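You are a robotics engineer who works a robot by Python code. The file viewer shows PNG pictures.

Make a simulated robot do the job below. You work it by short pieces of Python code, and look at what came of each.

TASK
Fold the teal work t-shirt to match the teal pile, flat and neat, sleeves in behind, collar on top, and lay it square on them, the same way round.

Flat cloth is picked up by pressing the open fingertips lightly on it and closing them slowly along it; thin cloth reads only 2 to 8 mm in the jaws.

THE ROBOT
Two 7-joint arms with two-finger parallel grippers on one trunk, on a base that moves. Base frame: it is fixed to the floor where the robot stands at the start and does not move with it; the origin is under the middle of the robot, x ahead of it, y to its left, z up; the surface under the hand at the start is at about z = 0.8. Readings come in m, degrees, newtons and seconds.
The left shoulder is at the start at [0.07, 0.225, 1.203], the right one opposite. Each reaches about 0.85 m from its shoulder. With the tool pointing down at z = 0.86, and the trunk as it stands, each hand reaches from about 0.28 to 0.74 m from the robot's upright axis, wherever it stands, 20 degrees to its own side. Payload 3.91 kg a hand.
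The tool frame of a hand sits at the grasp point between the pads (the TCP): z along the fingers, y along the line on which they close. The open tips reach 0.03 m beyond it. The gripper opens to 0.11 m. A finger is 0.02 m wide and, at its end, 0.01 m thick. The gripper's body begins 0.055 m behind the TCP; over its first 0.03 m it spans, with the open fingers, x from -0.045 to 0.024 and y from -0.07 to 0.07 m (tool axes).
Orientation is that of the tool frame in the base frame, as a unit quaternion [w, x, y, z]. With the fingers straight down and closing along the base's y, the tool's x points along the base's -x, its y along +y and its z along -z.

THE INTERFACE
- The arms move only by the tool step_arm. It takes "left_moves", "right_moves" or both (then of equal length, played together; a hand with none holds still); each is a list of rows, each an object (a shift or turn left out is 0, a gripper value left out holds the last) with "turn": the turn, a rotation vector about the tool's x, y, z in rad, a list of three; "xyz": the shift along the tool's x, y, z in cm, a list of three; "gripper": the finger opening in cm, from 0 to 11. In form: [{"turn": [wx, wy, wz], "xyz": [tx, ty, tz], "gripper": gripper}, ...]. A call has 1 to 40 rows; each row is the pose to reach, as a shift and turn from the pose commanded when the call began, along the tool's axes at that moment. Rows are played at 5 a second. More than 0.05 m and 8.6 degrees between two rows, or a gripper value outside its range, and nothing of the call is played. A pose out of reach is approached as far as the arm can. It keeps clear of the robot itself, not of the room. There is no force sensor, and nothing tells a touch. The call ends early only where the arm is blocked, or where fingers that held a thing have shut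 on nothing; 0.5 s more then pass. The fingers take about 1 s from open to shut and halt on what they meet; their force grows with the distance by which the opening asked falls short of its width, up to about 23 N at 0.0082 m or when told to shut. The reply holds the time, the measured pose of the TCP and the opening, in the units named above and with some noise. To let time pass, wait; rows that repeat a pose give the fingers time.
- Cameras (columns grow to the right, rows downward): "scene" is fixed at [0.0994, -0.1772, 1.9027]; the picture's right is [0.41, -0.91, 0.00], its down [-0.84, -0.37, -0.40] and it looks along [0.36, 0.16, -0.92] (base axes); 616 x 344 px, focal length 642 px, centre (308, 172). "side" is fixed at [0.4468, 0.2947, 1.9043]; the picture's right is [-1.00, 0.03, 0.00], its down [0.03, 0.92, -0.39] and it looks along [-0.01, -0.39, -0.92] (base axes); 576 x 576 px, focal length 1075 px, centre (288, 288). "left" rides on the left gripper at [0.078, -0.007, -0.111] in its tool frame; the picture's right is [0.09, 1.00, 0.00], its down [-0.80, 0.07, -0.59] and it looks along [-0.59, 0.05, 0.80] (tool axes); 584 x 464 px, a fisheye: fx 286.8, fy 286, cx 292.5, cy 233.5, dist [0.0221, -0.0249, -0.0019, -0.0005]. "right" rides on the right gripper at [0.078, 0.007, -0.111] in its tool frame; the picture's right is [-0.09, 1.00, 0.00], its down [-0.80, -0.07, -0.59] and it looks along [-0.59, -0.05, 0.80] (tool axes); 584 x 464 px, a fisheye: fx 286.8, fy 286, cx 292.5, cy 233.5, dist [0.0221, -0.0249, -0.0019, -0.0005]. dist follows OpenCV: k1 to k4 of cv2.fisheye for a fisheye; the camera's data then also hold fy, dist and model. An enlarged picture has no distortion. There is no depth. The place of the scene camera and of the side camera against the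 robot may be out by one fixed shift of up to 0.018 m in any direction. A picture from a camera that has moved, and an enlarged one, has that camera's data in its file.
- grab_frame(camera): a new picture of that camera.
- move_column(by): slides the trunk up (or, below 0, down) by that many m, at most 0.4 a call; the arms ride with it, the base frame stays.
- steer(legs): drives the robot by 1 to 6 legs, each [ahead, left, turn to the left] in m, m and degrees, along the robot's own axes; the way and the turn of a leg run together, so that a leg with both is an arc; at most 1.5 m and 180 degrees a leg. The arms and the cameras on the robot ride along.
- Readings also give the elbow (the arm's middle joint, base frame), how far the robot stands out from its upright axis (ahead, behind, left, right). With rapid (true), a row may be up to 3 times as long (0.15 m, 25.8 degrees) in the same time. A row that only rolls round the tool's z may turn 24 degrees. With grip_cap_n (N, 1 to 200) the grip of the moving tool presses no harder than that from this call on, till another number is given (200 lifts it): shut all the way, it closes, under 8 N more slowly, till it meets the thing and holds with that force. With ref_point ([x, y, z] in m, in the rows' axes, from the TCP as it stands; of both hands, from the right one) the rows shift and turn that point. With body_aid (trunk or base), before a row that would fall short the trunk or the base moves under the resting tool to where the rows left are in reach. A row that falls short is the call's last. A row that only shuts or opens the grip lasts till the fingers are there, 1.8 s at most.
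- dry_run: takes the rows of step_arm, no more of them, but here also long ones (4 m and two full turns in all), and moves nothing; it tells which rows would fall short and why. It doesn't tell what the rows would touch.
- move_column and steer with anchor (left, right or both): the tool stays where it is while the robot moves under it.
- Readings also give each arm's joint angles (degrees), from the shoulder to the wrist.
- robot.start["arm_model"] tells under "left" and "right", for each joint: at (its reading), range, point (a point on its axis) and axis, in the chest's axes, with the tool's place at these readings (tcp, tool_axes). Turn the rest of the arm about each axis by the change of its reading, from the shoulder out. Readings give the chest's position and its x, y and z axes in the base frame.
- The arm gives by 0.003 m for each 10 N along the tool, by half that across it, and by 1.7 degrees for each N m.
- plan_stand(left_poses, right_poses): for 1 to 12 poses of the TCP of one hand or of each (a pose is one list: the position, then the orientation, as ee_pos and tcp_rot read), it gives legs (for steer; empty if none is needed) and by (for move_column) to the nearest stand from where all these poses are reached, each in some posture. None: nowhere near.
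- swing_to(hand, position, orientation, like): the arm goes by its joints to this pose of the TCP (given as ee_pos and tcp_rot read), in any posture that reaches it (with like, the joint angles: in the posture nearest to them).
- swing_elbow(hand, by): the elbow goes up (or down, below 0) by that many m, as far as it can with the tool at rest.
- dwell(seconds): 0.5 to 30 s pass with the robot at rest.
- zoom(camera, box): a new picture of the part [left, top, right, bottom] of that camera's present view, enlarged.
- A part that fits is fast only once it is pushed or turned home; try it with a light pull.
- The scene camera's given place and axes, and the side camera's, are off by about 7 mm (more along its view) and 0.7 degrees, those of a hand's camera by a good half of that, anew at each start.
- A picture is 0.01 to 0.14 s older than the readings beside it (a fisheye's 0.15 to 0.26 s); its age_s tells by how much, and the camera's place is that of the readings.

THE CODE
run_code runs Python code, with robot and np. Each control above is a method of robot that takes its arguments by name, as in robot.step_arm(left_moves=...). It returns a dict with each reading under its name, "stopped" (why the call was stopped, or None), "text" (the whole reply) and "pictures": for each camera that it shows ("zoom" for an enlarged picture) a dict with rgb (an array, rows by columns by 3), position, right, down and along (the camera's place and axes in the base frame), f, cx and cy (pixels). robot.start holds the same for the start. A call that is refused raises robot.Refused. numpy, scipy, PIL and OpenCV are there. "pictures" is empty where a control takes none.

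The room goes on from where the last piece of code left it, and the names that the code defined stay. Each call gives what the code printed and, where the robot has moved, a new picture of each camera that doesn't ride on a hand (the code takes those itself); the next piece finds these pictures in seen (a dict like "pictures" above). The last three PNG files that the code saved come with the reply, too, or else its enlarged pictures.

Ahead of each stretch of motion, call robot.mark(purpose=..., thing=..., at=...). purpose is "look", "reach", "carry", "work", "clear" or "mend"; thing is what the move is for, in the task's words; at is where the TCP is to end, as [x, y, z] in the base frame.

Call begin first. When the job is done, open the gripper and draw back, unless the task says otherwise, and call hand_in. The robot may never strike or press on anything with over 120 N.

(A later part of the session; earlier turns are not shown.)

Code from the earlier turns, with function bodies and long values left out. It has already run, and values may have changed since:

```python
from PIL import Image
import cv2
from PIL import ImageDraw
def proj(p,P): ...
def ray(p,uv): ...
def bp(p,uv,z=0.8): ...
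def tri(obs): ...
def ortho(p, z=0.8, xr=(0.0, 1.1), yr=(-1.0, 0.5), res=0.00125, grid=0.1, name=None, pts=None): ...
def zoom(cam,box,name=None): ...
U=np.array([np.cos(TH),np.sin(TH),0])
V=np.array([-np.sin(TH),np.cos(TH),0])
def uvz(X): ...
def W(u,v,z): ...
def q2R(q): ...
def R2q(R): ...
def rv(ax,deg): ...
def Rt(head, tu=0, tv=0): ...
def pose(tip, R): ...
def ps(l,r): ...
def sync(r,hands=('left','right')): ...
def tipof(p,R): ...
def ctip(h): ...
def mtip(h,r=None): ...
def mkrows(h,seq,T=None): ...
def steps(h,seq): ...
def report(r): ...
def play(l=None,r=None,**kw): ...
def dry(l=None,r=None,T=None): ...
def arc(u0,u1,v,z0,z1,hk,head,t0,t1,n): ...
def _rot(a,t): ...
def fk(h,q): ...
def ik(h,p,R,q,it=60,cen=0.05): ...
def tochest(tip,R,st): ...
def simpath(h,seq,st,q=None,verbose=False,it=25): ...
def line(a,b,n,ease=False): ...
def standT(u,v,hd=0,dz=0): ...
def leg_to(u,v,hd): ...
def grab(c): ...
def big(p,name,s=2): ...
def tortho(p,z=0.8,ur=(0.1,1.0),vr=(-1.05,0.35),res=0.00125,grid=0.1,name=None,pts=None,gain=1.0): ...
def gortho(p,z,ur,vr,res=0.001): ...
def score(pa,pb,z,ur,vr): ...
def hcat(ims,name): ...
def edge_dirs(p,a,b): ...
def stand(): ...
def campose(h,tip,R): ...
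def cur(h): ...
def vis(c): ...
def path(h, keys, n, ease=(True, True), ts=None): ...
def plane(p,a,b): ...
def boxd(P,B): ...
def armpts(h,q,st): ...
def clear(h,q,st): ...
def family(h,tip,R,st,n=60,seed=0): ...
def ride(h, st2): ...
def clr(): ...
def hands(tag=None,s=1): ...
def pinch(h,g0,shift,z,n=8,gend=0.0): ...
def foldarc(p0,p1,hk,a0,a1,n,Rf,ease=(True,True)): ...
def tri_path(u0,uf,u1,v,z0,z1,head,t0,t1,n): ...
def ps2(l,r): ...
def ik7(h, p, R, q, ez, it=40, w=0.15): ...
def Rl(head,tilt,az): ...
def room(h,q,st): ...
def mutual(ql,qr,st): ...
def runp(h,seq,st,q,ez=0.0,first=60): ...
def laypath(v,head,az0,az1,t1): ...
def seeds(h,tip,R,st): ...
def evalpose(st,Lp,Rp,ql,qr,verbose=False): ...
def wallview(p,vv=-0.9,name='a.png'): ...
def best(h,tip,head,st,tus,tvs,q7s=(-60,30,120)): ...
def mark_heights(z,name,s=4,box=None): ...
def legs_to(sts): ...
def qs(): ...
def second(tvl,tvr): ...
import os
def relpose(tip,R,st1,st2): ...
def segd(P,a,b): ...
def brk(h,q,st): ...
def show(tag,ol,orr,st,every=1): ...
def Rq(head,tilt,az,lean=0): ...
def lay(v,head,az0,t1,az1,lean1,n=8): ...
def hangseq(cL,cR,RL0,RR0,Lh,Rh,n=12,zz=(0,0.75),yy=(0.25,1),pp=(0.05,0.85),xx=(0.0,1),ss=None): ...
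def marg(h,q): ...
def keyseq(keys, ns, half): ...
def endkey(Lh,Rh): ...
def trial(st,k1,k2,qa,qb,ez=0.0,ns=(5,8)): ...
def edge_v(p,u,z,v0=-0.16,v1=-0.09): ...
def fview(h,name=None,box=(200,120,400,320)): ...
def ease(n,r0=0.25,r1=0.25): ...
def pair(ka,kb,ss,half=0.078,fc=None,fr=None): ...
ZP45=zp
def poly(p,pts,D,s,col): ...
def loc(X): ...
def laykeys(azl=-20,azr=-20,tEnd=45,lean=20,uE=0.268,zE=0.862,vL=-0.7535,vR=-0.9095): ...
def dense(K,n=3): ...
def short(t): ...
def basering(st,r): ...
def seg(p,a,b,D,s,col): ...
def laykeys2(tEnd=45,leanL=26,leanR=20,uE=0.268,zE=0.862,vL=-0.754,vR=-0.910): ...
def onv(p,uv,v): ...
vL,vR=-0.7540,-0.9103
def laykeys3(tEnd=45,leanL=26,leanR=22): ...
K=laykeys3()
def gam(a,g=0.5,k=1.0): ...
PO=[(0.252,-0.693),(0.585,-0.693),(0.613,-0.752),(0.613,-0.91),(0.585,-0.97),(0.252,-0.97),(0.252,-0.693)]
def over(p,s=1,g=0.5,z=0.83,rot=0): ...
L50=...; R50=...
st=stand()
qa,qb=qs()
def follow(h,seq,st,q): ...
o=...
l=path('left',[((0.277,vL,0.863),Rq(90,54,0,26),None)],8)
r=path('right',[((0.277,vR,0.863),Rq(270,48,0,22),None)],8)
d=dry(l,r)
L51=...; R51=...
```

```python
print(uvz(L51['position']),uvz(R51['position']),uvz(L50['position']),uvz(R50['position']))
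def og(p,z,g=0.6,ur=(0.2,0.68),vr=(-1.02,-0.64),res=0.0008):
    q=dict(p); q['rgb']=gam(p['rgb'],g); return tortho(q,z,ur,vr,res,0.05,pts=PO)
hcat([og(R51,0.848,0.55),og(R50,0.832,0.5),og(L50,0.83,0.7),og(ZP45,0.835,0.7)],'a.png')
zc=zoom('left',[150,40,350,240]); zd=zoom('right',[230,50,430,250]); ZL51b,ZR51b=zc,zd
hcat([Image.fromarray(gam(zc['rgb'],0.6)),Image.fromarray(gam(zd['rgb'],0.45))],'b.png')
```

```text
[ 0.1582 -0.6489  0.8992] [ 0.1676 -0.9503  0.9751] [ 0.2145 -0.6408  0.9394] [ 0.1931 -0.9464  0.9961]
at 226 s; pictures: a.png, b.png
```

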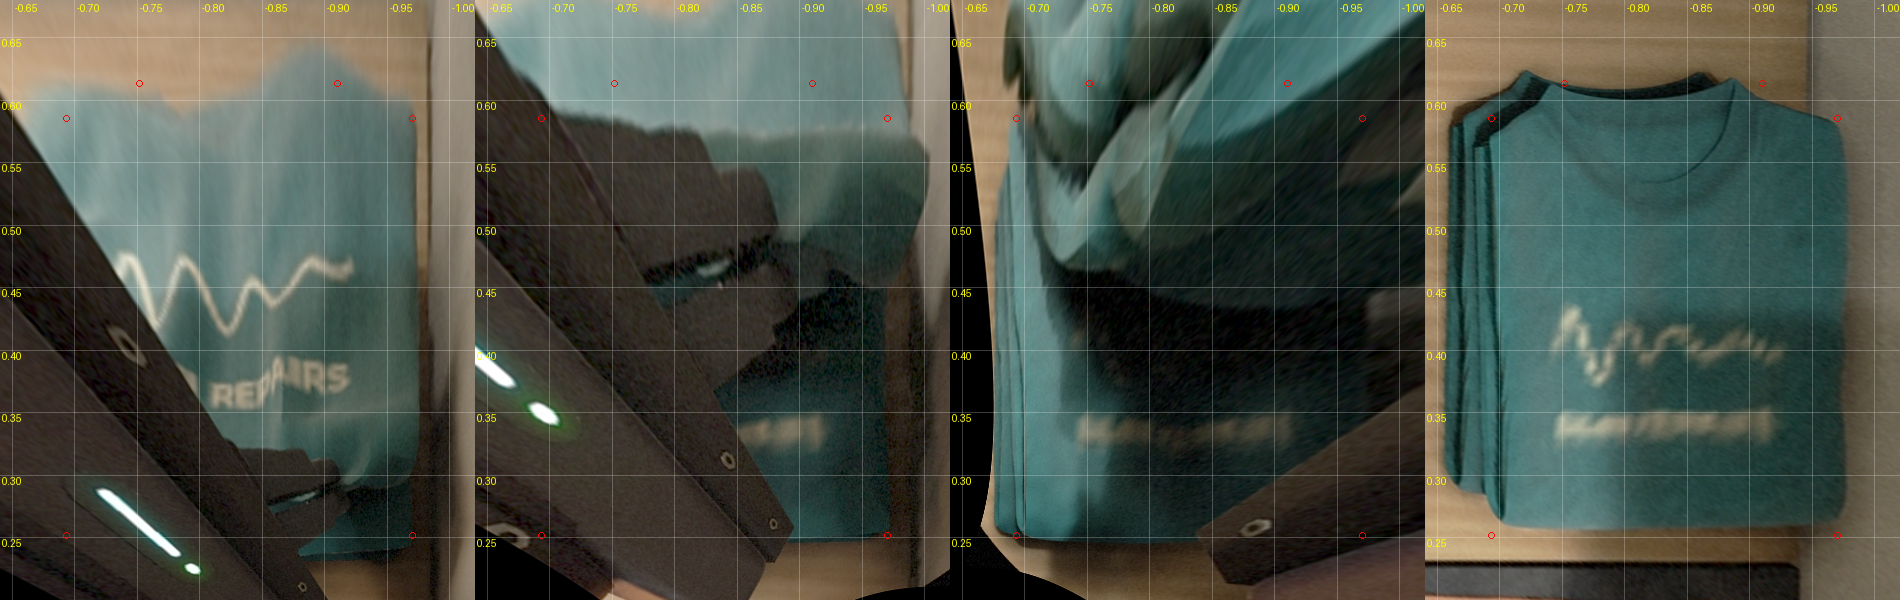

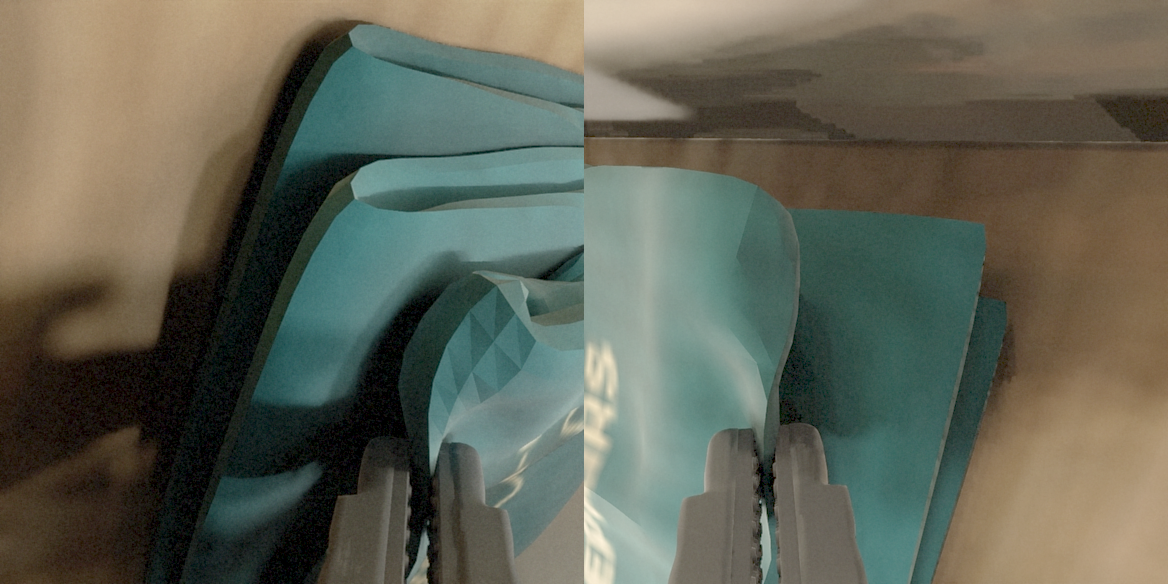

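```python
for z in(0.84,0.85,0.86): print('packet left corner',z,uvz(bp(ZL51b,(478,272),z)),'right',uvz(bp(ZR51b,(200,205),z)))
print('pile corner L',uvz(bp(ZL51b,(355,185),0.83)),'R',uvz(bp(ZR51b,(402,225),0.83)))
l=path('left',[((0.253,vL,0.857),Rq(90,56,0,27),None)],6); r=path('right',[((0.253,vR,0.857),Rq(270,50,0,22),None)],6)
d=dry(l,r); print(d)
if d.startswith('every'):
    play(l,r); clr(); print('room R',np.round(room('right',qs()[1],stand())[:3],3),'L',np.round(room('left',qs()[0],stand())[:3],3))
    L52,R52=grab('left'),grab('right')
    hcat([over(L52,1.5,0.7,rot=90,z=0.845),over(R52,1.5,0.55,rot=-90,z=0.845)],'b.png')
    zc=zoom('left',[150,40,350,240]); zd=zoom('right',[230,50,430,250]); ZL52b,ZR52b=zc,zd
    hcat([Image.fromarray(gam(zc['rgb'],0.6)),Image.fromarray(gam(zd['rgb'],0.45)),og(R52,0.85,0.55)],'a.png')
```

```text
packet left corner 0.84 [ 0.2945 -0.7112  0.84  ] right [ 0.3092 -0.9693  0.84  ]
packet left corner 0.85 [ 0.2715 -0.7007  0.85  ] right [ 0.2987 -0.9679  0.85  ]
packet left corner 0.86 [ 0.2484 -0.6902  0.86  ] right [ 0.2882 -0.9665  0.86  ]
pile corner L [ 0.254  -0.6964  0.83  ] R [ 0.2548 -0.9712  0.83  ]
every row is in reach
t 227.4 stopped None base [-0.0185, -0.313, -25.1] chest z 1.0499
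  left tip [ 0.253  -0.7538  0.857 ] err mm [-0.   0.2 -0. ] grip 0.0048 q [61.9, -16.7, -80.1, 77.9, -7.1, -109.9, 38.5] elbow [ 0.2588 -0.3912  0.921 ]
  right tip [ 0.2529 -0.9089  0.8568] err mm [-0.1  1.4 -0.2] grip 0.0036 q [76.9, 81.5, -78.3, 112.3, -36.6, -12.0, -21.7] elbow [-0.259  -0.8089  1.04  ]
  shelf clearance right 0.062 stand [ -0.071  -0.305 -34.8     1.05 ]
room R [0.062 0.047 0.028] L [0.158 0.034 0.212]
at 228 s; pictures: scene, side, b.png, a.png
```

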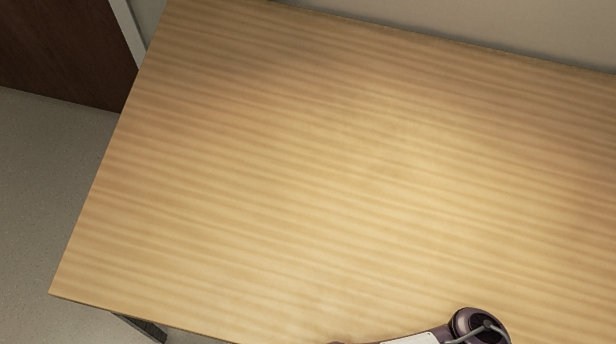

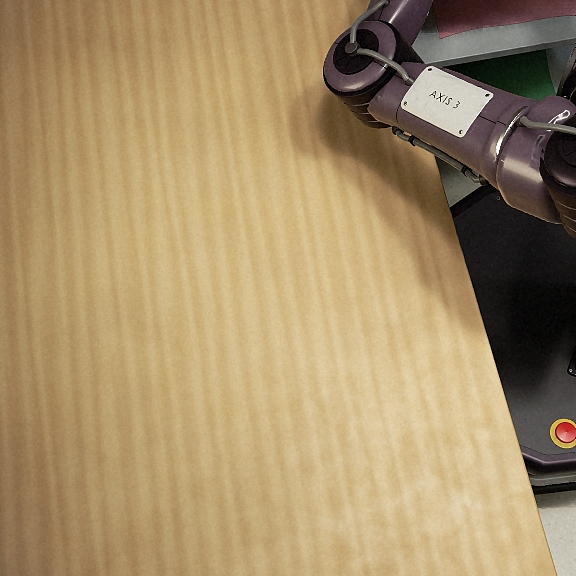

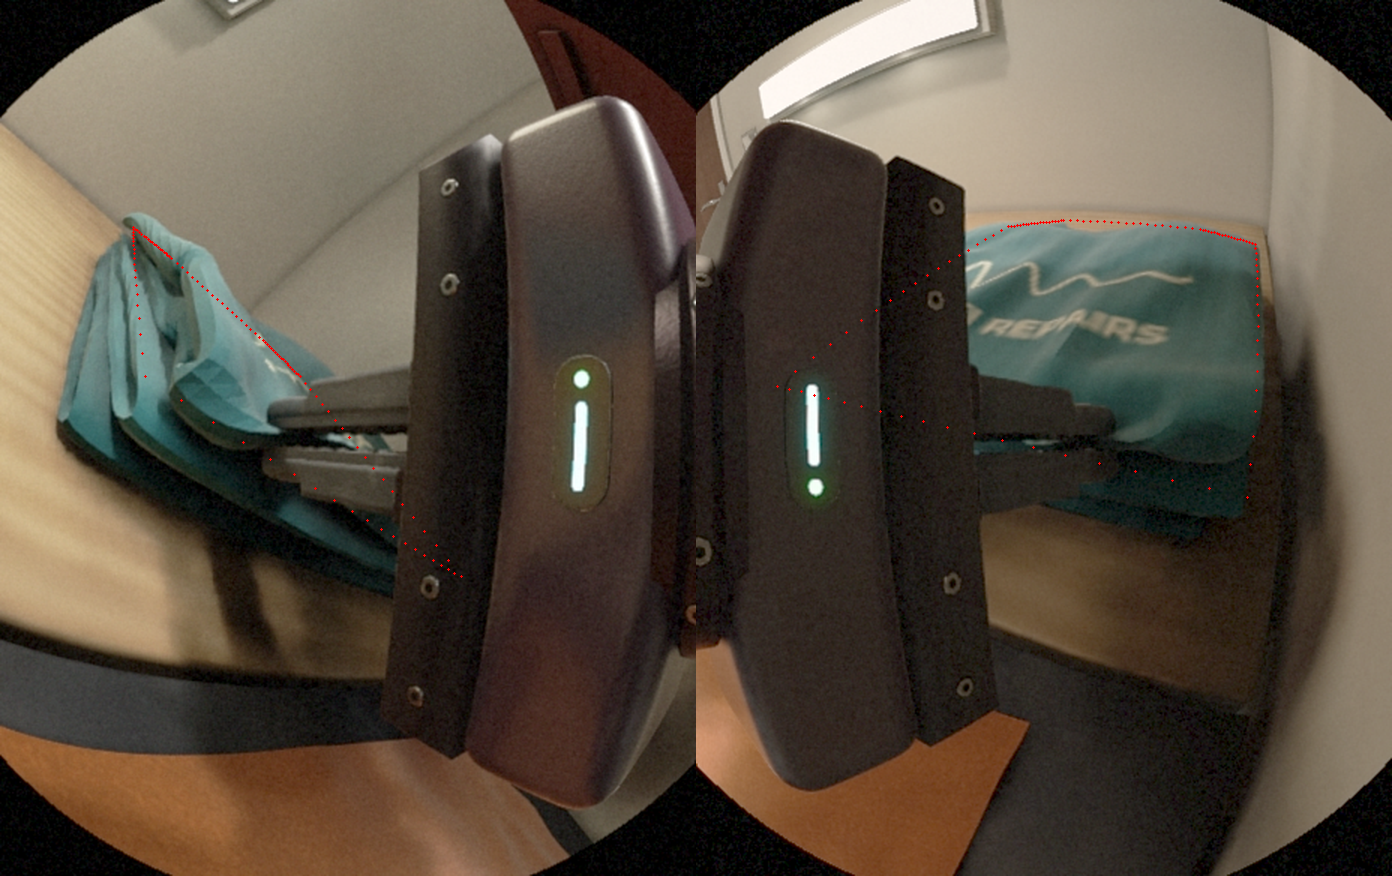

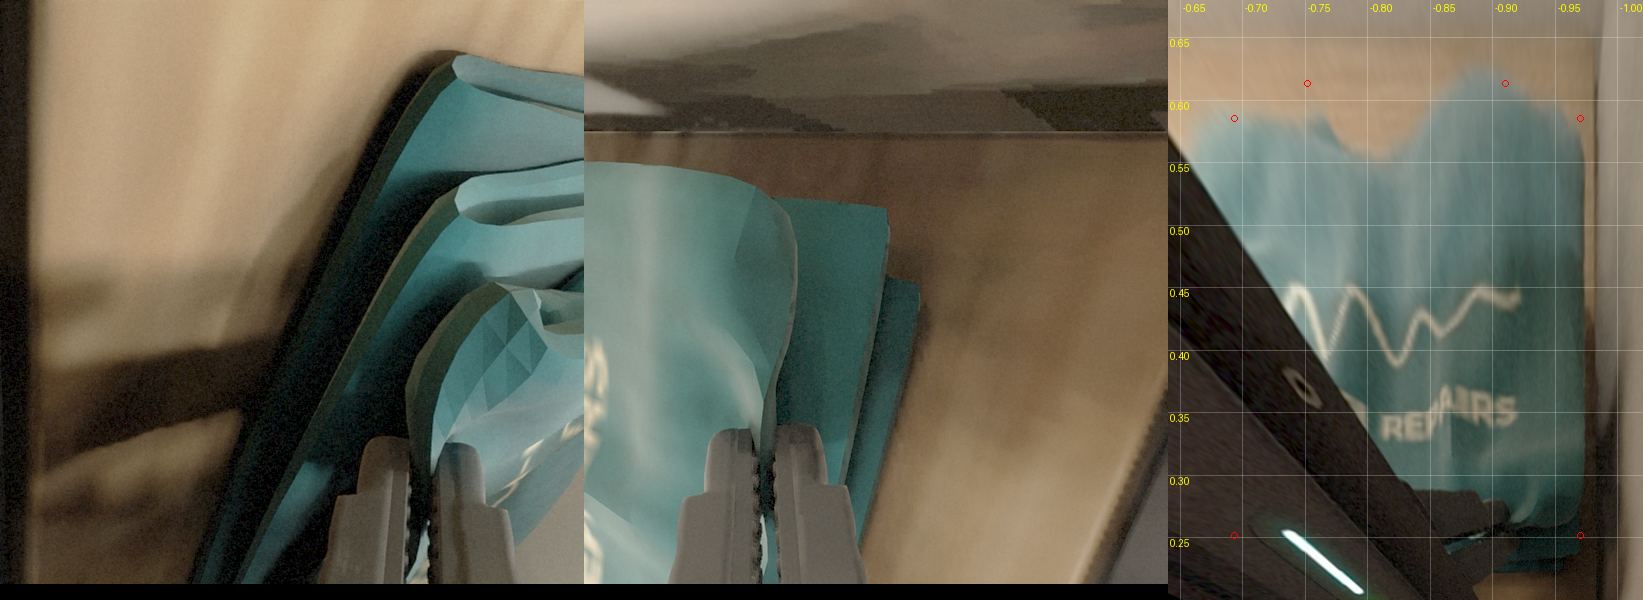

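```python
print('pile corner L',uvz(bp(ZL52b,(458,200),0.83)),'R',uvz(bp(ZR52b,(303,208),0.83)))
X,e_=tri([(ZL51b,(355,185)),(ZL52b,(458,200))]); print(uvz(X),e_)
X,e_=tri([(ZR51b,(402,225)),(ZR52b,(303,208))]); print(uvz(X),e_)
st=stand(); qa,qb=qs()
def tf(X): return np.array([X@U,X@V,X[2]])
def relseq(h):
    p,R,_=cur(h); z=tf(R[:,2]); y=tf(R[:,1]); y=y*np.sign(y[2])
    return [(p+y*0.001,R,1.4),(p+y*0.003,R,2.0),(p+y*0.005-z*0.004,R,2.6),(p+y*0.006-z*0.012,R,3.0),(p+y*0.008-z*0.022,R,3.0),(p+y*0.014-z*0.032,R,3.0)]
RL,RR=relseq('left'),relseq('right'); print(RL[-1][0],RR[-1][0],short(dry(RL,RR)))
def rep(h,seq,q):
    o=follow(h,seq,st,q); rr=[room(h,x[0],st) for x in o]
    print(h,'e %.3f'%max(x[1] for x in o),'shelf %.3f low %.3f wall %.3f br %.3f'%(min(a[0] for a in rr),min(a[1] for a in rr),min(a[2] for a in rr),min(brk(h,x[0],st) for x in o)),'elbow z',np.round([a[3][2] for a in rr[::3]],2),np.degrees(o[-1][0]).round()); return o
for endL in[((0.40,-0.64,1.0),Rq(90,35,0,40)),((0.42,-0.62,1.02),Rq(90,25,0,45)),((0.45,-0.62,1.0),Rq(90,20,0,40))]:
    l=RL+line(RL[-1],((0.26,-0.715,0.93),Rq(90,55,0,32),3.0),4)+line(((0.26,-0.715,0.93),Rq(90,55,0,32),3.0),(endL[0],endL[1],3.0),9)
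    r=RR+line(RR[-1],((0.235,-0.895,0.95),Rq(270,56,0,20),3.0),13)
    o1=rep('left',l,qa); o2=rep('right',r,qb); print(short(dry(l,r)),'mut %.3f'%min(mutual(a[0],b[0],st) for a,b in zip(o1,o2)))
    R=endL[1]; print('cam',np.array(endL[0])+tf(R@np.array([0.078,0,-0.141])),'looks',tf(R@np.array([-0.59,0,0.8])))
```

```text
pile corner L [ 0.2519 -0.6958  0.83  ] R [ 0.2552 -0.971   0.83  ]
[ 0.2576 -0.6981  0.8273] [0.00011706493503964435, 0.00011706493503956441]
[ 0.2536 -0.9708  0.8319] [6.1614211519197e-05, 6.161421151898726e-05]
[ 0.2343 -0.7406  0.8833] [ 0.2375 -0.8986  0.886 ] ok
left e 0.015 shelf 0.049 low -0.024 wall 0.206 br 0.173 elbow z [0.92 0.93 0.93 0.94 0.91 0.88 0.85] [  46.   -1.  -35.  112.    4. -105.   -8.]
right e 0.000 shelf 0.056 low 0.042 wall 0.021 br 0.176 elbow z [1.04 1.04 1.05 1.05 1.05 1.05 1.05] [ 80.  88. -69. 116. -43.  -3. -17.]
9:shou mut 0.038
cam [ 0.3191 -0.506   1.0383] looks [ 0.4589 -0.8732 -0.1228]
left e 0.015 shelf 0.051 low -0.038 wall 0.206 br 0.178 elbow z [0.92 0.93 0.93 0.94 0.9  0.85 0.84] [  41.  -12.  -20.  113.   10. -106.  -28.]
right e 0.000 shelf 0.056 low 0.042 wall 0.021 br 0.176 elbow z [1.04 1.04 1.05 1.05 1.05 1.05 1.05] [ 80.  88. -69. 116. -43.  -3. -17.]
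9:shou mut 0.038
cam [ 0.3604 -0.4745  1.0552] looks [ 0.3381 -0.9299 -0.0955]
left e 0.015 shelf 0.050 low -0.036 wall 0.206 br 0.173 elbow z [0.92 0.93 0.93 0.94 0.89 0.85 0.85] [  43.  -15.  -12.  106.   10. -108.  -38.]
right e 0.000 shelf 0.056 low 0.042 wall 0.021 br 0.176 elbow z [1.04 1.04 1.05 1.05 1.05 1.05 1.05] [ 80.  88. -69. 116. -43.  -3. -17.]
9:shou mut 0.038
cam [ 0.4018 -0.4751  1.0514] looks [ 0.2736 -0.9352 -0.1966]
at 228 s; pictures: scene, side
```

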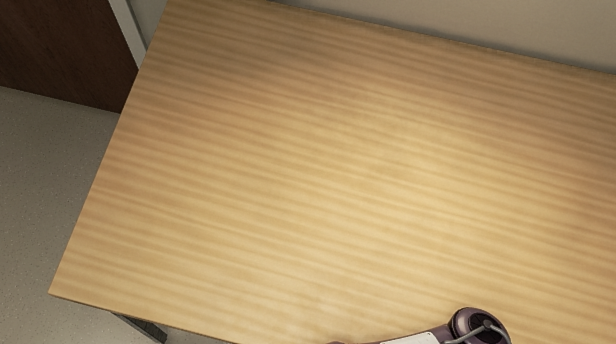

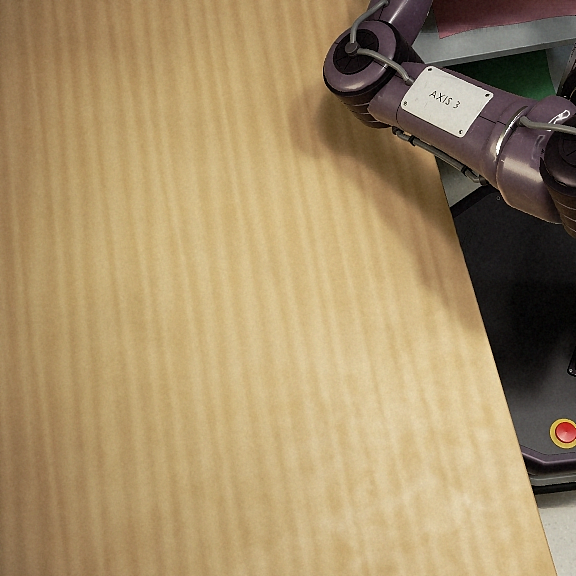

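```python
robot.mark(purpose='clear',thing='folded teal t-shirt',at=[float(a) for a in pose(*RR[-1][:2])[:3]])
play(RL,RR); clr(); print('room R',np.round(room('right',qs()[1],stand())[:3],3),'L',np.round(room('left',qs()[0],stand())[:3],3))
L53,R53=grab('left'),grab('right')
hcat([over(L53,1.5,0.7,rot=90,z=0.845),over(R53,1.5,0.55,rot=-90,z=0.845)],'b.png')
za=zoom('left',[230,20,450,240]); zb=zoom('right',[130,130,330,330]); ZL53,ZR53=za,zb
hcat([over(za,1.3,0.7,rot=90,z=0.845),over(zb,1.3,0.6,rot=-90,z=0.845)],'a.png')
```

```text
t 230.0 stopped None base [-0.0185, -0.313, -25.1] chest z 1.0499
  left tip [ 0.2348 -0.7417  0.8826] err mm [ 0.5 -1.1 -0.7] grip 0.0297 q [62.2, -17.5, -78.4, 81.8, -7.6, -114.8, 37.0] elbow [ 0.2563 -0.3938  0.923 ]
  right tip [ 0.2369 -0.8979  0.8863] err mm [-0.6  0.7  0.3] grip 0.0297 q [79.2, 84.9, -75.4, 116.8, -41.4, -11.2, -18.6] elbow [-0.2749 -0.8011  1.046 ]
  shelf clearance right 0.059 stand [ -0.071  -0.305 -34.8     1.05 ]
room R [0.059 0.075 0.039] L [0.132 0.047 0.224]
at 230 s; pictures: scene, side, b.png, a.png
```

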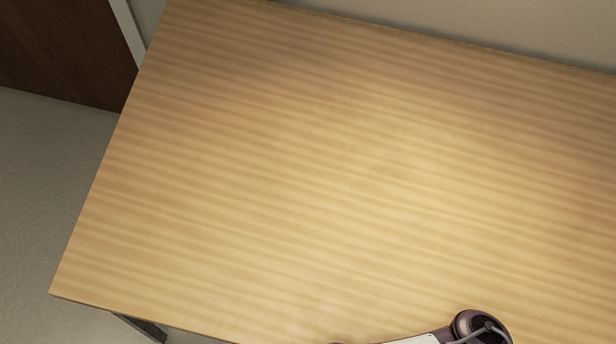

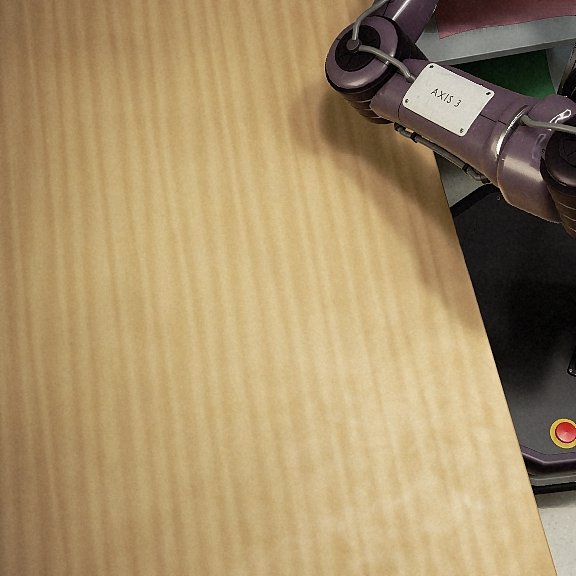

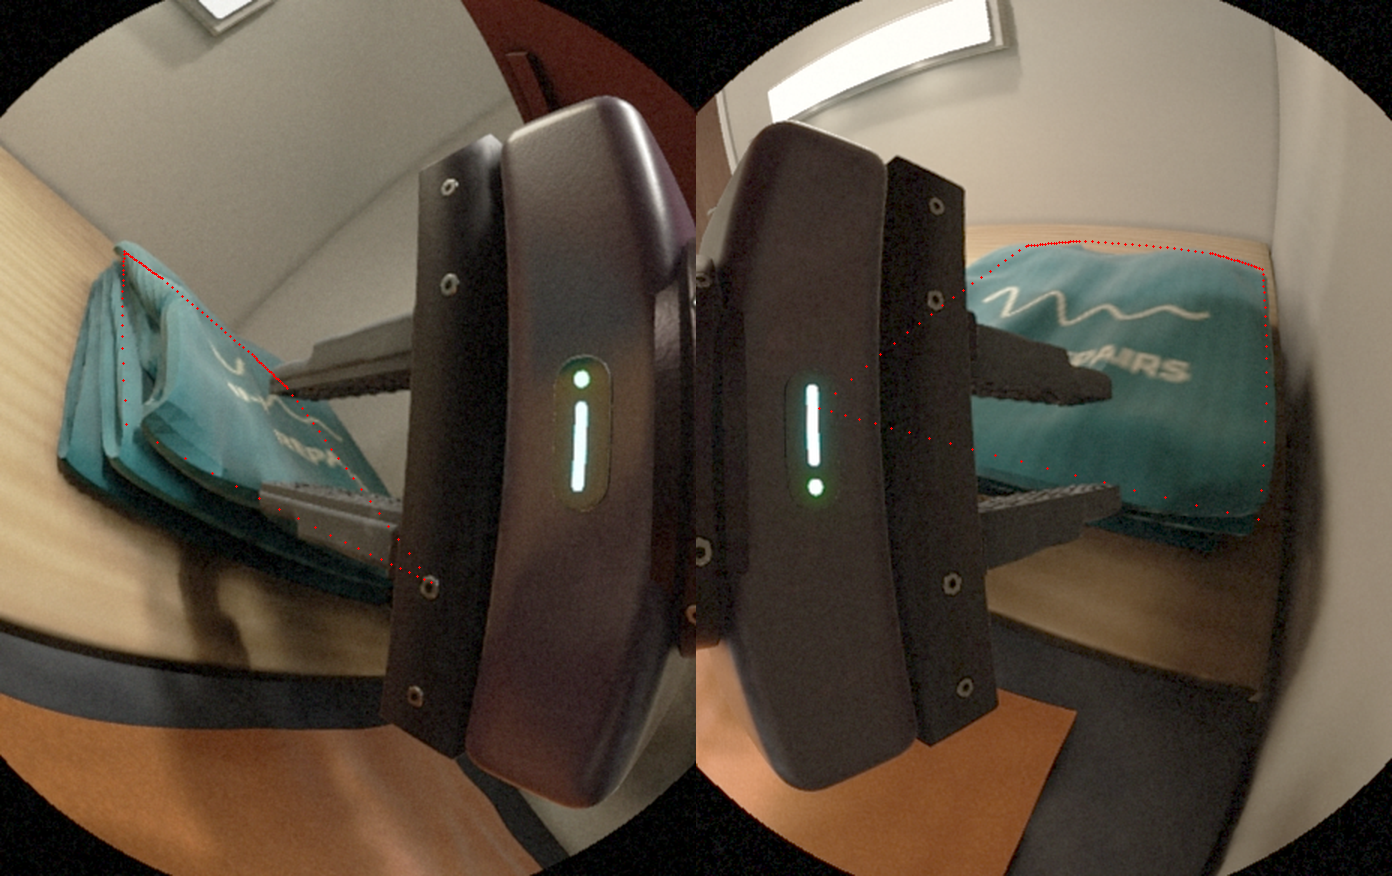

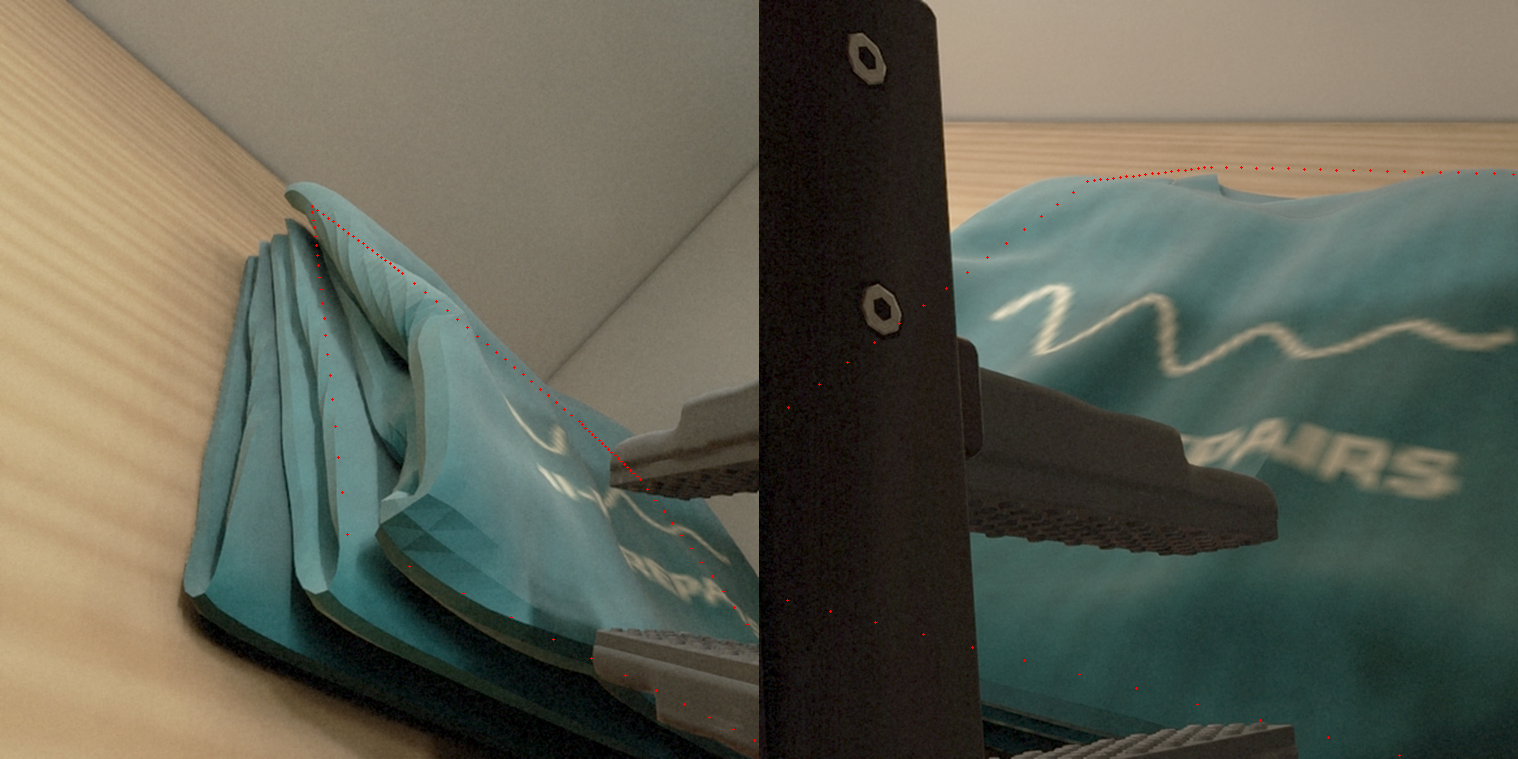

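```python
st=stand(); qa,qb=qs()
def rep(h,seq,q,cen=None):
    o=follow(h,seq,st,q); rr=[room(h,x[0],st) for x in o]
    print('  ',h,'e %.3f'%max(x[1] for x in o),'shelf %.3f low %.3f wall %.3f br %.3f'%(min(a[0] for a in rr),min(a[1] for a in rr),min(a[2] for a in rr),min(brk(h,x[0],st) for x in o)),'elbow z',np.round([a[3][2] for a in rr[::2]],2),np.degrees(o[-1][0]).round()); return o
def camof(tip,R): return np.round(np.array(tip)+tf(R@np.array([0.078,0,-0.141])),3),np.round(tf(R@np.array([-0.59,0,0.8])),2)
for endL in[((0.44,-0.76,1.0),Rq(90,70,0,25)),((0.50,-0.78,1.0),Rq(90,55,0,30)),((0.50,-0.80,1.0),Rq(60,50,0,35)),((0.52,-0.76,1.02),Rq(45,45,0,40)),((0.48,-0.74,1.03),Rq(30,50,0,45))]:
    l=path('left',[((0.29,-0.745,0.925),Rq(90,60,0,27),None),(endL[0],endL[1],None)],14)
    print(endL[0],camof(*endL),short(dry(l,None)),steps('left',l)); o1=rep('left',l,qa)
for endR in[((0.30,-0.90,0.97),Rq(270,60,0,18)),((0.36,-0.905,0.96),Rq(270,58,0,20)),((0.42,-0.905,0.96),Rq(270,62,0,20))]:
    r=path('right',[(endR[0],endR[1],None)],14); print(endR[0],camof(*endR),short(dry(None,r))); o2=rep('right',r,qb)
```

```text
(0.44, -0.76, 1.0) (array([ 0.308, -0.669,  1.011]), array([ 0.75, -0.65,  0.  ])) ok (np.float64(0.019543761875027325), np.float64(1.1917830663496904))
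   left e 0.004 shelf 0.060 low 0.056 wall 0.187 br 0.077 elbow z [0.93 0.94 0.96 0.97 0.98 0.99 1.  ] [  80.  -10.  -74.   64.   -2. -100.   19.]
(0.5, -0.78, 1.0) (array([ 0.384, -0.672,  1.031]), array([ 0.66, -0.74, -0.1 ])) ok (np.float64(0.025468638642425108), np.float64(1.4007196095861638))
   left e 0.004 shelf 0.019 low 0.056 wall 0.183 br 0.046 elbow z [0.93 0.95 0.96 0.96 0.97 0.98 0.99] [ 76.  -9. -55.  58.  -4. -86.  11.]
(0.5, -0.8, 1.0) (array([ 0.417, -0.676,  1.06 ]), array([ 0.42, -0.84, -0.31])) 6:body (np.float64(0.026193834667858806), np.float64(2.783201200702139))
   left e 0.004 shelf 0.012 low 0.056 wall 0.182 br 0.037 elbow z [0.93 0.95 0.95 0.96 0.96 0.97 0.99] [ 77. -11. -50.  55. -16. -80.  -8.]
(0.52, -0.76, 1.02) (array([ 0.459, -0.629,  1.091]), array([ 0.27, -0.87, -0.39])) 6:body (np.float64(0.02771479435547453), np.float64(4.058229669903345))
   left e 0.004 shelf -0.011 low 0.056 wall 0.213 br 0.069 elbow z [0.93 0.95 0.95 0.95 0.95 0.95 0.96] [ 70.  -4. -38.  68. -24. -81. -22.]
(0.48, -0.74, 1.03) (array([ 0.415, -0.612,  1.103]), array([ 0.28, -0.85, -0.43])) 4:body (np.float64(0.025467343347239896), np.float64(5.005724872512037))
   left e 0.004 shelf -0.002 low 0.056 wall 0.212 br 0.071 elbow z [0.93 0.95 0.95 0.95 0.95 0.95 0.95] [ 68.  -0. -45.  81. -25. -87. -26.]
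(0.3, -0.9, 0.97) (array([ 0.178, -0.952,  1.061]), array([ 0.69,  0.44, -0.56])) ok
   right e 0.000 shelf 0.053 low 0.072 wall 0.016 br 0.116 elbow z [1.05 1.05 1.05 1.05 1.05 1.05 1.05] [ 82.  76. -69. 106. -42.  -4. -17.]
(0.36, -0.905, 0.96) (array([ 0.24 , -0.953,  1.057]), array([ 0.68,  0.41, -0.6 ])) ok
   right e 0.000 shelf 0.058 low 0.072 wall 0.016 br 0.076 elbow z [1.05 1.04 1.04 1.04 1.04 1.04 1.04] [ 83.  64. -71.  96. -44.  -9. -20.]
(0.42, -0.905, 0.96) (array([ 0.296, -0.956,  1.049]), array([ 0.71,  0.43, -0.55])) ok
   right e 0.000 shelf 0.060 low 0.072 wall 0.013 br 0.051 elbow z [1.05 1.04 1.04 1.04 1.03 1.03 1.03] [ 82.  54. -72.  86. -38.  -9. -24.]
at 230 s; pictures: scene, side
```

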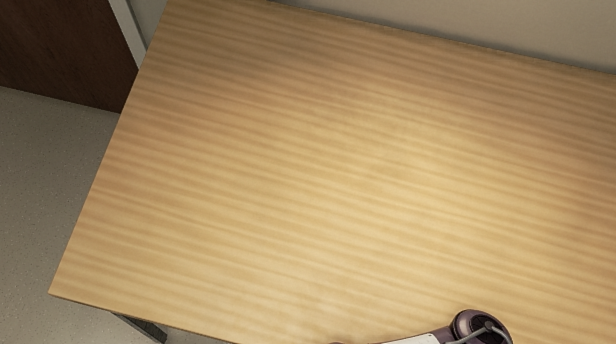

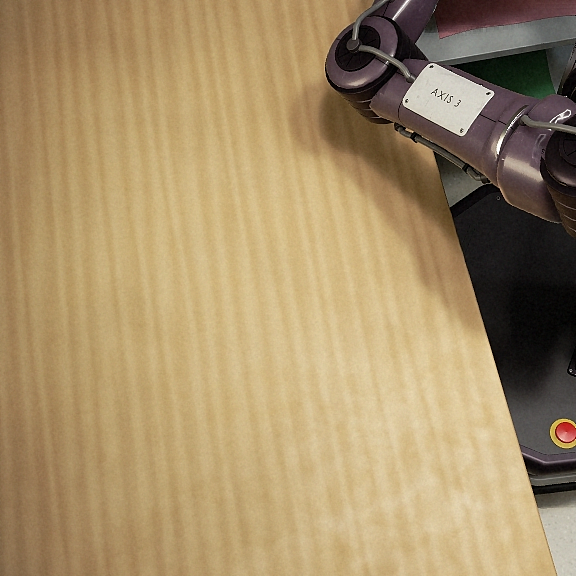

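```python
l=path('left',[((0.29,-0.742,0.925),Rq(90,60,0,27),None),((0.45,-0.745,0.99),Rq(90,66,0,27),None)],12)
r=path('right',[((0.29,-0.897,0.925),Rq(270,55,0,21),None),((0.41,-0.897,0.962),Rq(270,62,0,20),None)],12)
o1=rep('left',l,qa); o2=rep('right',r,qb); d=dry(l,r); print(d,'mut %.3f'%min(mutual(a[0],b[0],st) for a,b in zip(o1,o2)))
if d.startswith('every'):
    robot.mark(purpose='look',thing='folded teal t-shirt on the teal pile',at=[float(a) for a in pose(*r[-1][:2])[:3]])
    play(l,r); clr(); print('room R',np.round(room('right',qs()[1],stand())[:3],3),'L',np.round(room('left',qs()[0],stand())[:3],3))
    L54,R54=grab('left'),grab('right')
    hcat([over(L54,1.5,0.7,rot=90,z=0.845),over(R54,1.5,0.6,rot=-90,z=0.845)],'b.png')
    hcat([og(L54,0.85,0.7,res=0.0006),og(R54,0.85,0.6,res=0.0006)],'a.png')
```

```text
left e 0.004 shelf 0.058 low 0.056 wall 0.206 br 0.088 elbow z [0.93 0.95 0.96 0.97 0.98 0.99] [ 76.  -5. -70.  71.  -2. -99.  19.]
   right e 0.000 shelf 0.059 low 0.074 wall 0.021 br 0.060 elbow z [1.05 1.04 1.04 1.04 1.04 1.03] [ 83.  56. -72.  90. -38.  -9. -22.]
every row is in reach mut 0.029
t 232.9 stopped None base [-0.0185, -0.313, -25.1] chest z 1.0503
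  left tip [ 0.4504 -0.7452  0.9904] err mm [ 0.4 -0.2  0.4] grip 0.0297 q [75.9, -4.6, -66.4, 72.4, -15.9, -100.5, 29.9] elbow [ 0.3276 -0.3624  0.986 ]
  right tip [ 0.4103 -0.8959  0.9624] err mm [0.3 1.1 0.4] grip 0.0297 q [86.3, 57.0, -76.2, 91.3, -37.0, -9.5, -20.0] elbow [-0.134  -0.8313  1.044 ]
  shelf clearance right 0.060 stand [ -0.071  -0.305 -34.8     1.05 ]
room R [0.06  0.109 0.029] L [0.053 0.11  0.212]
at 233 s; pictures: scene, side, b.png, a.png
```

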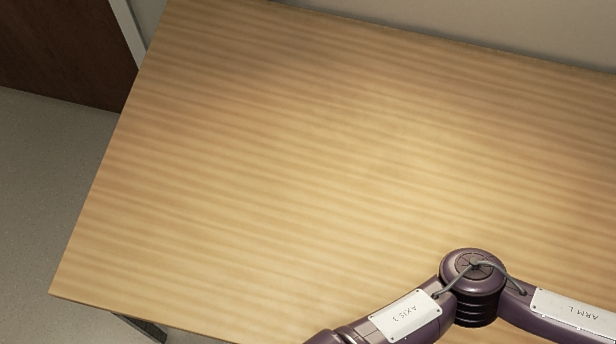

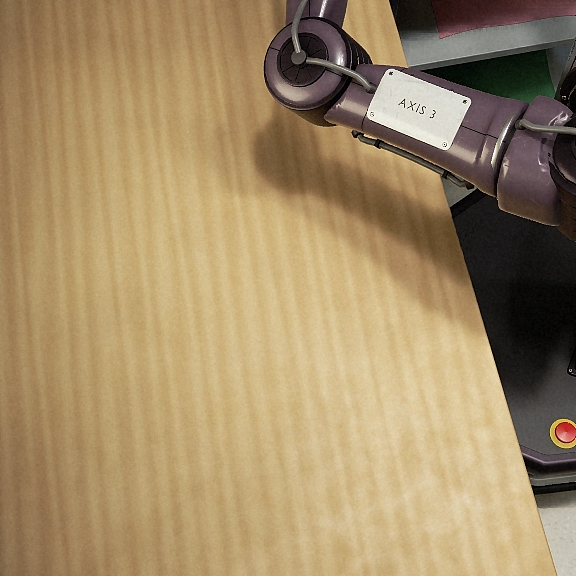

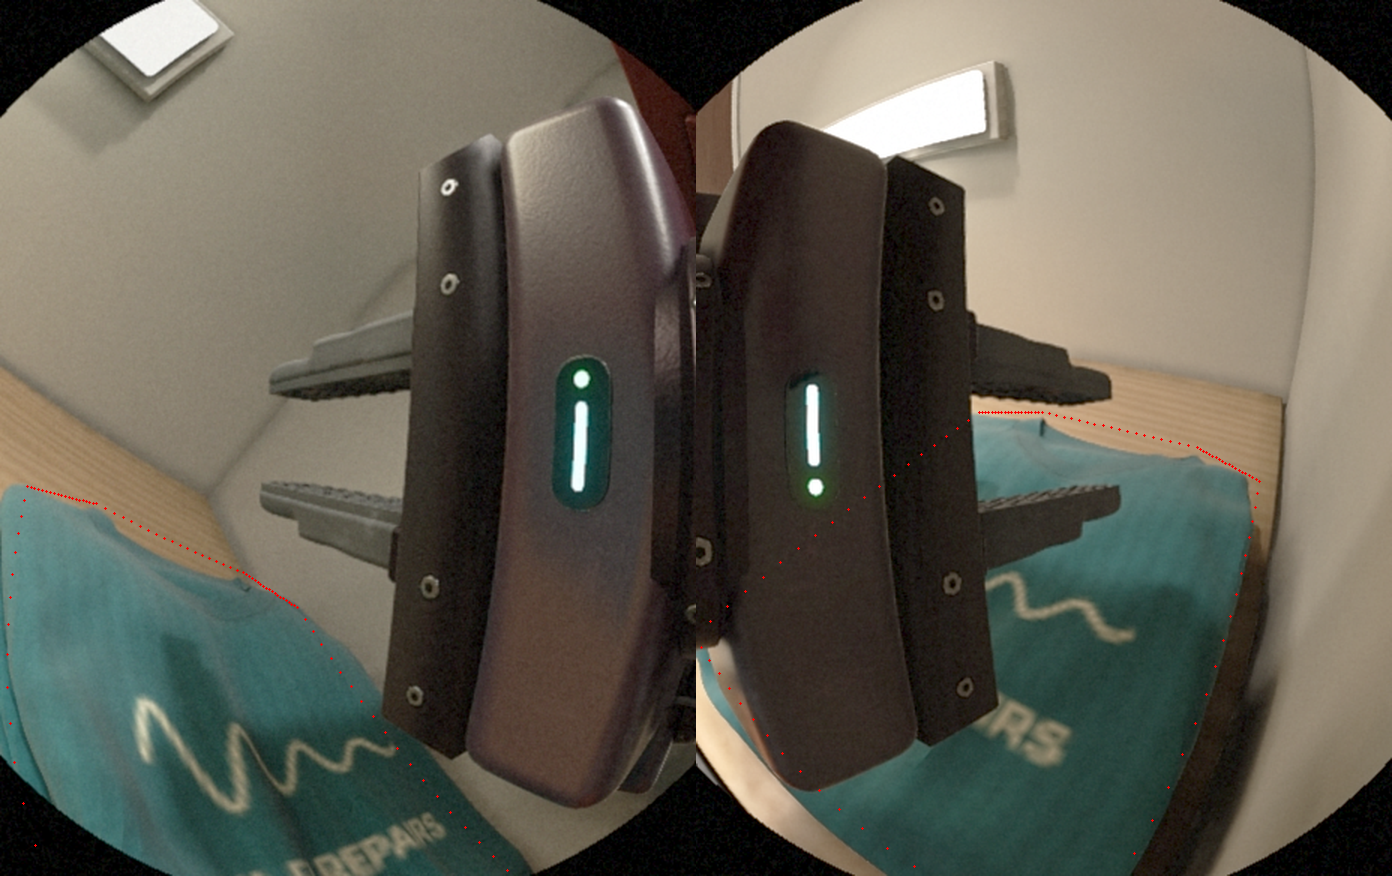

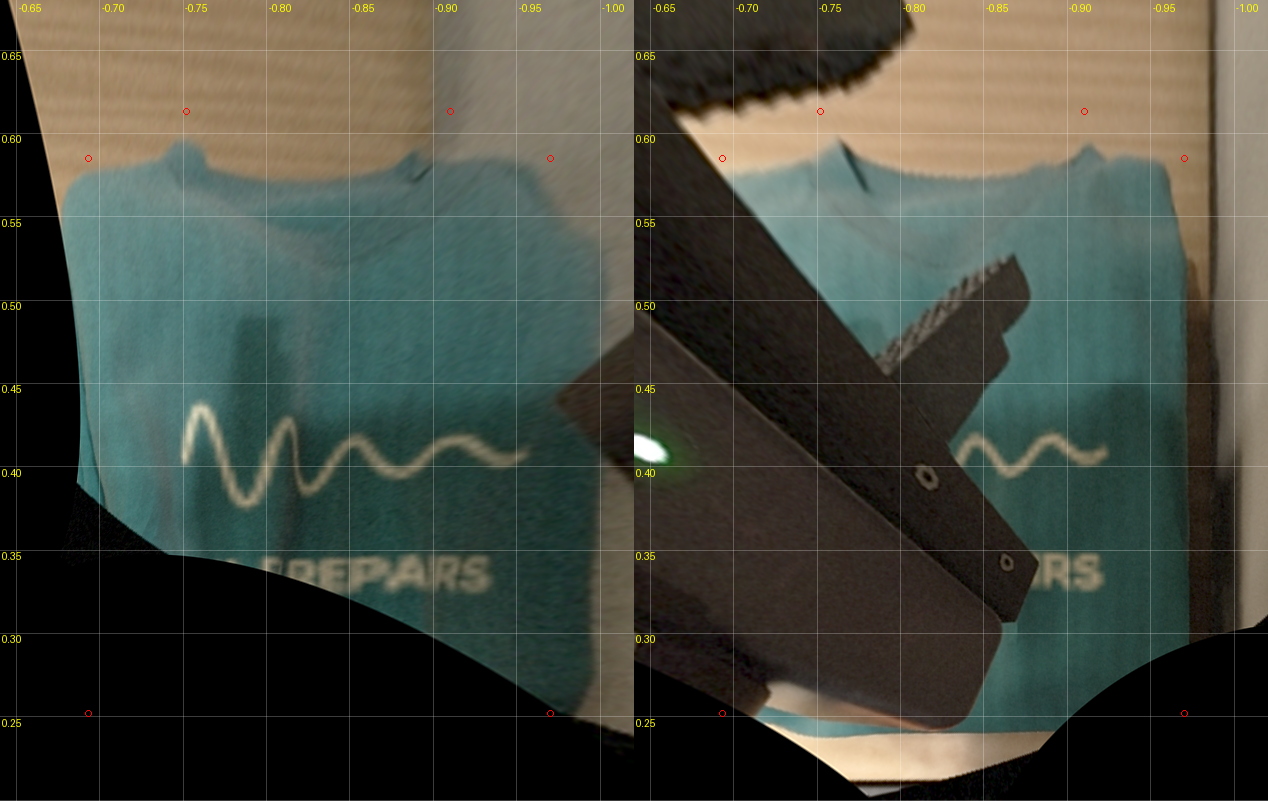

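```python
ZA=zoom('left',[20,0,270,250]); ZB=zoom('left',[0,130,230,360]); ZC=zoom('right',[240,60,460,280])
def gi(z,g=0.7,s=1.25):
    I=Image.fromarray(gam(z['rgb'],g)); return I.resize((int(I.width*s),int(I.height*s)),Image.LANCZOS)
hcat([gi(ZA).rotate(90),gi(ZB).rotate(90),gi(ZC).rotate(-90)],'b.png')
views=[('L53',L53),('R53',R53),('L54',L54),('R54',R54),('ZL53',ZL53),('ZR53',ZR53)]
for n,p in views: print(n,uvz(p['position']))
# colour-coded overlays of the print from the two upper views at several heights
def ort(p,z,ur=(0.3,0.47),vr=(-0.99,-0.70),res=0.0006): return np.array(tortho(p,z,ur,vr,res,0,None)).astype(float)
rows=[]
for z in(0.845,0.853,0.861,0.869):
    a=ort(L54,z)[...,0]; b=ort(R53,z)[...,0]; c=ort(R54,z)[...,0]
    f=lambda x:np.clip((x-cv2.medianBlur(x.astype(np.uint8),31))/35,0,1)*255
    I=Image.fromarray(np.stack([f(a),f(b),f(c)],-1).astype(np.uint8)); ImageDraw.Draw(I).text((2,2),str(z)); rows.append(I)
hcat(rows,'a.png')
```

```text
L53 [ 0.1137 -0.6374  0.9128]
R53 [ 0.1244 -0.9396  0.9947]
L54 [ 0.3176 -0.6518  1.0003]
R54 [ 0.2826 -0.9502  1.0459]
ZL53 [ 0.1137 -0.6374  0.9128]
ZR53 [ 0.1244 -0.9396  0.9947]
at 233 s; pictures: a.png
```

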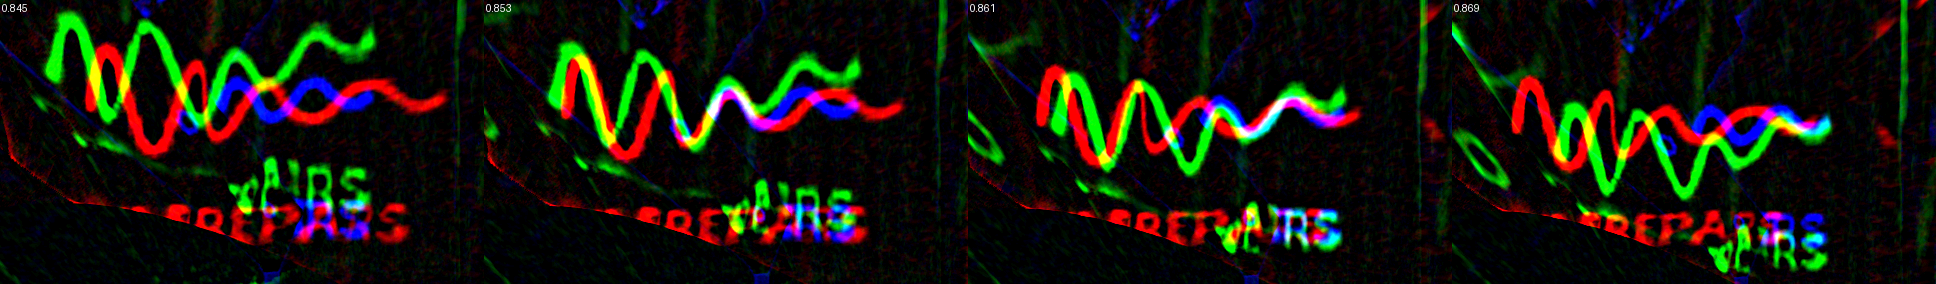

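View /tmp/b.png

```text
The path /tmp/b.png does not exist. Please provide a valid path.
```

```python
print(os.getcwd())
hcat([gi(ZA,0.8).rotate(90),gi(ZC,0.7).rotate(-90)],'c.png')
hcat([gi(ZB,0.8).rotate(90),og(ZP45,0.835,0.7,res=0.00066)],'d.png')
```

```text
/workdir/runs/start0
at 233 s; pictures: c.png, d.png
```

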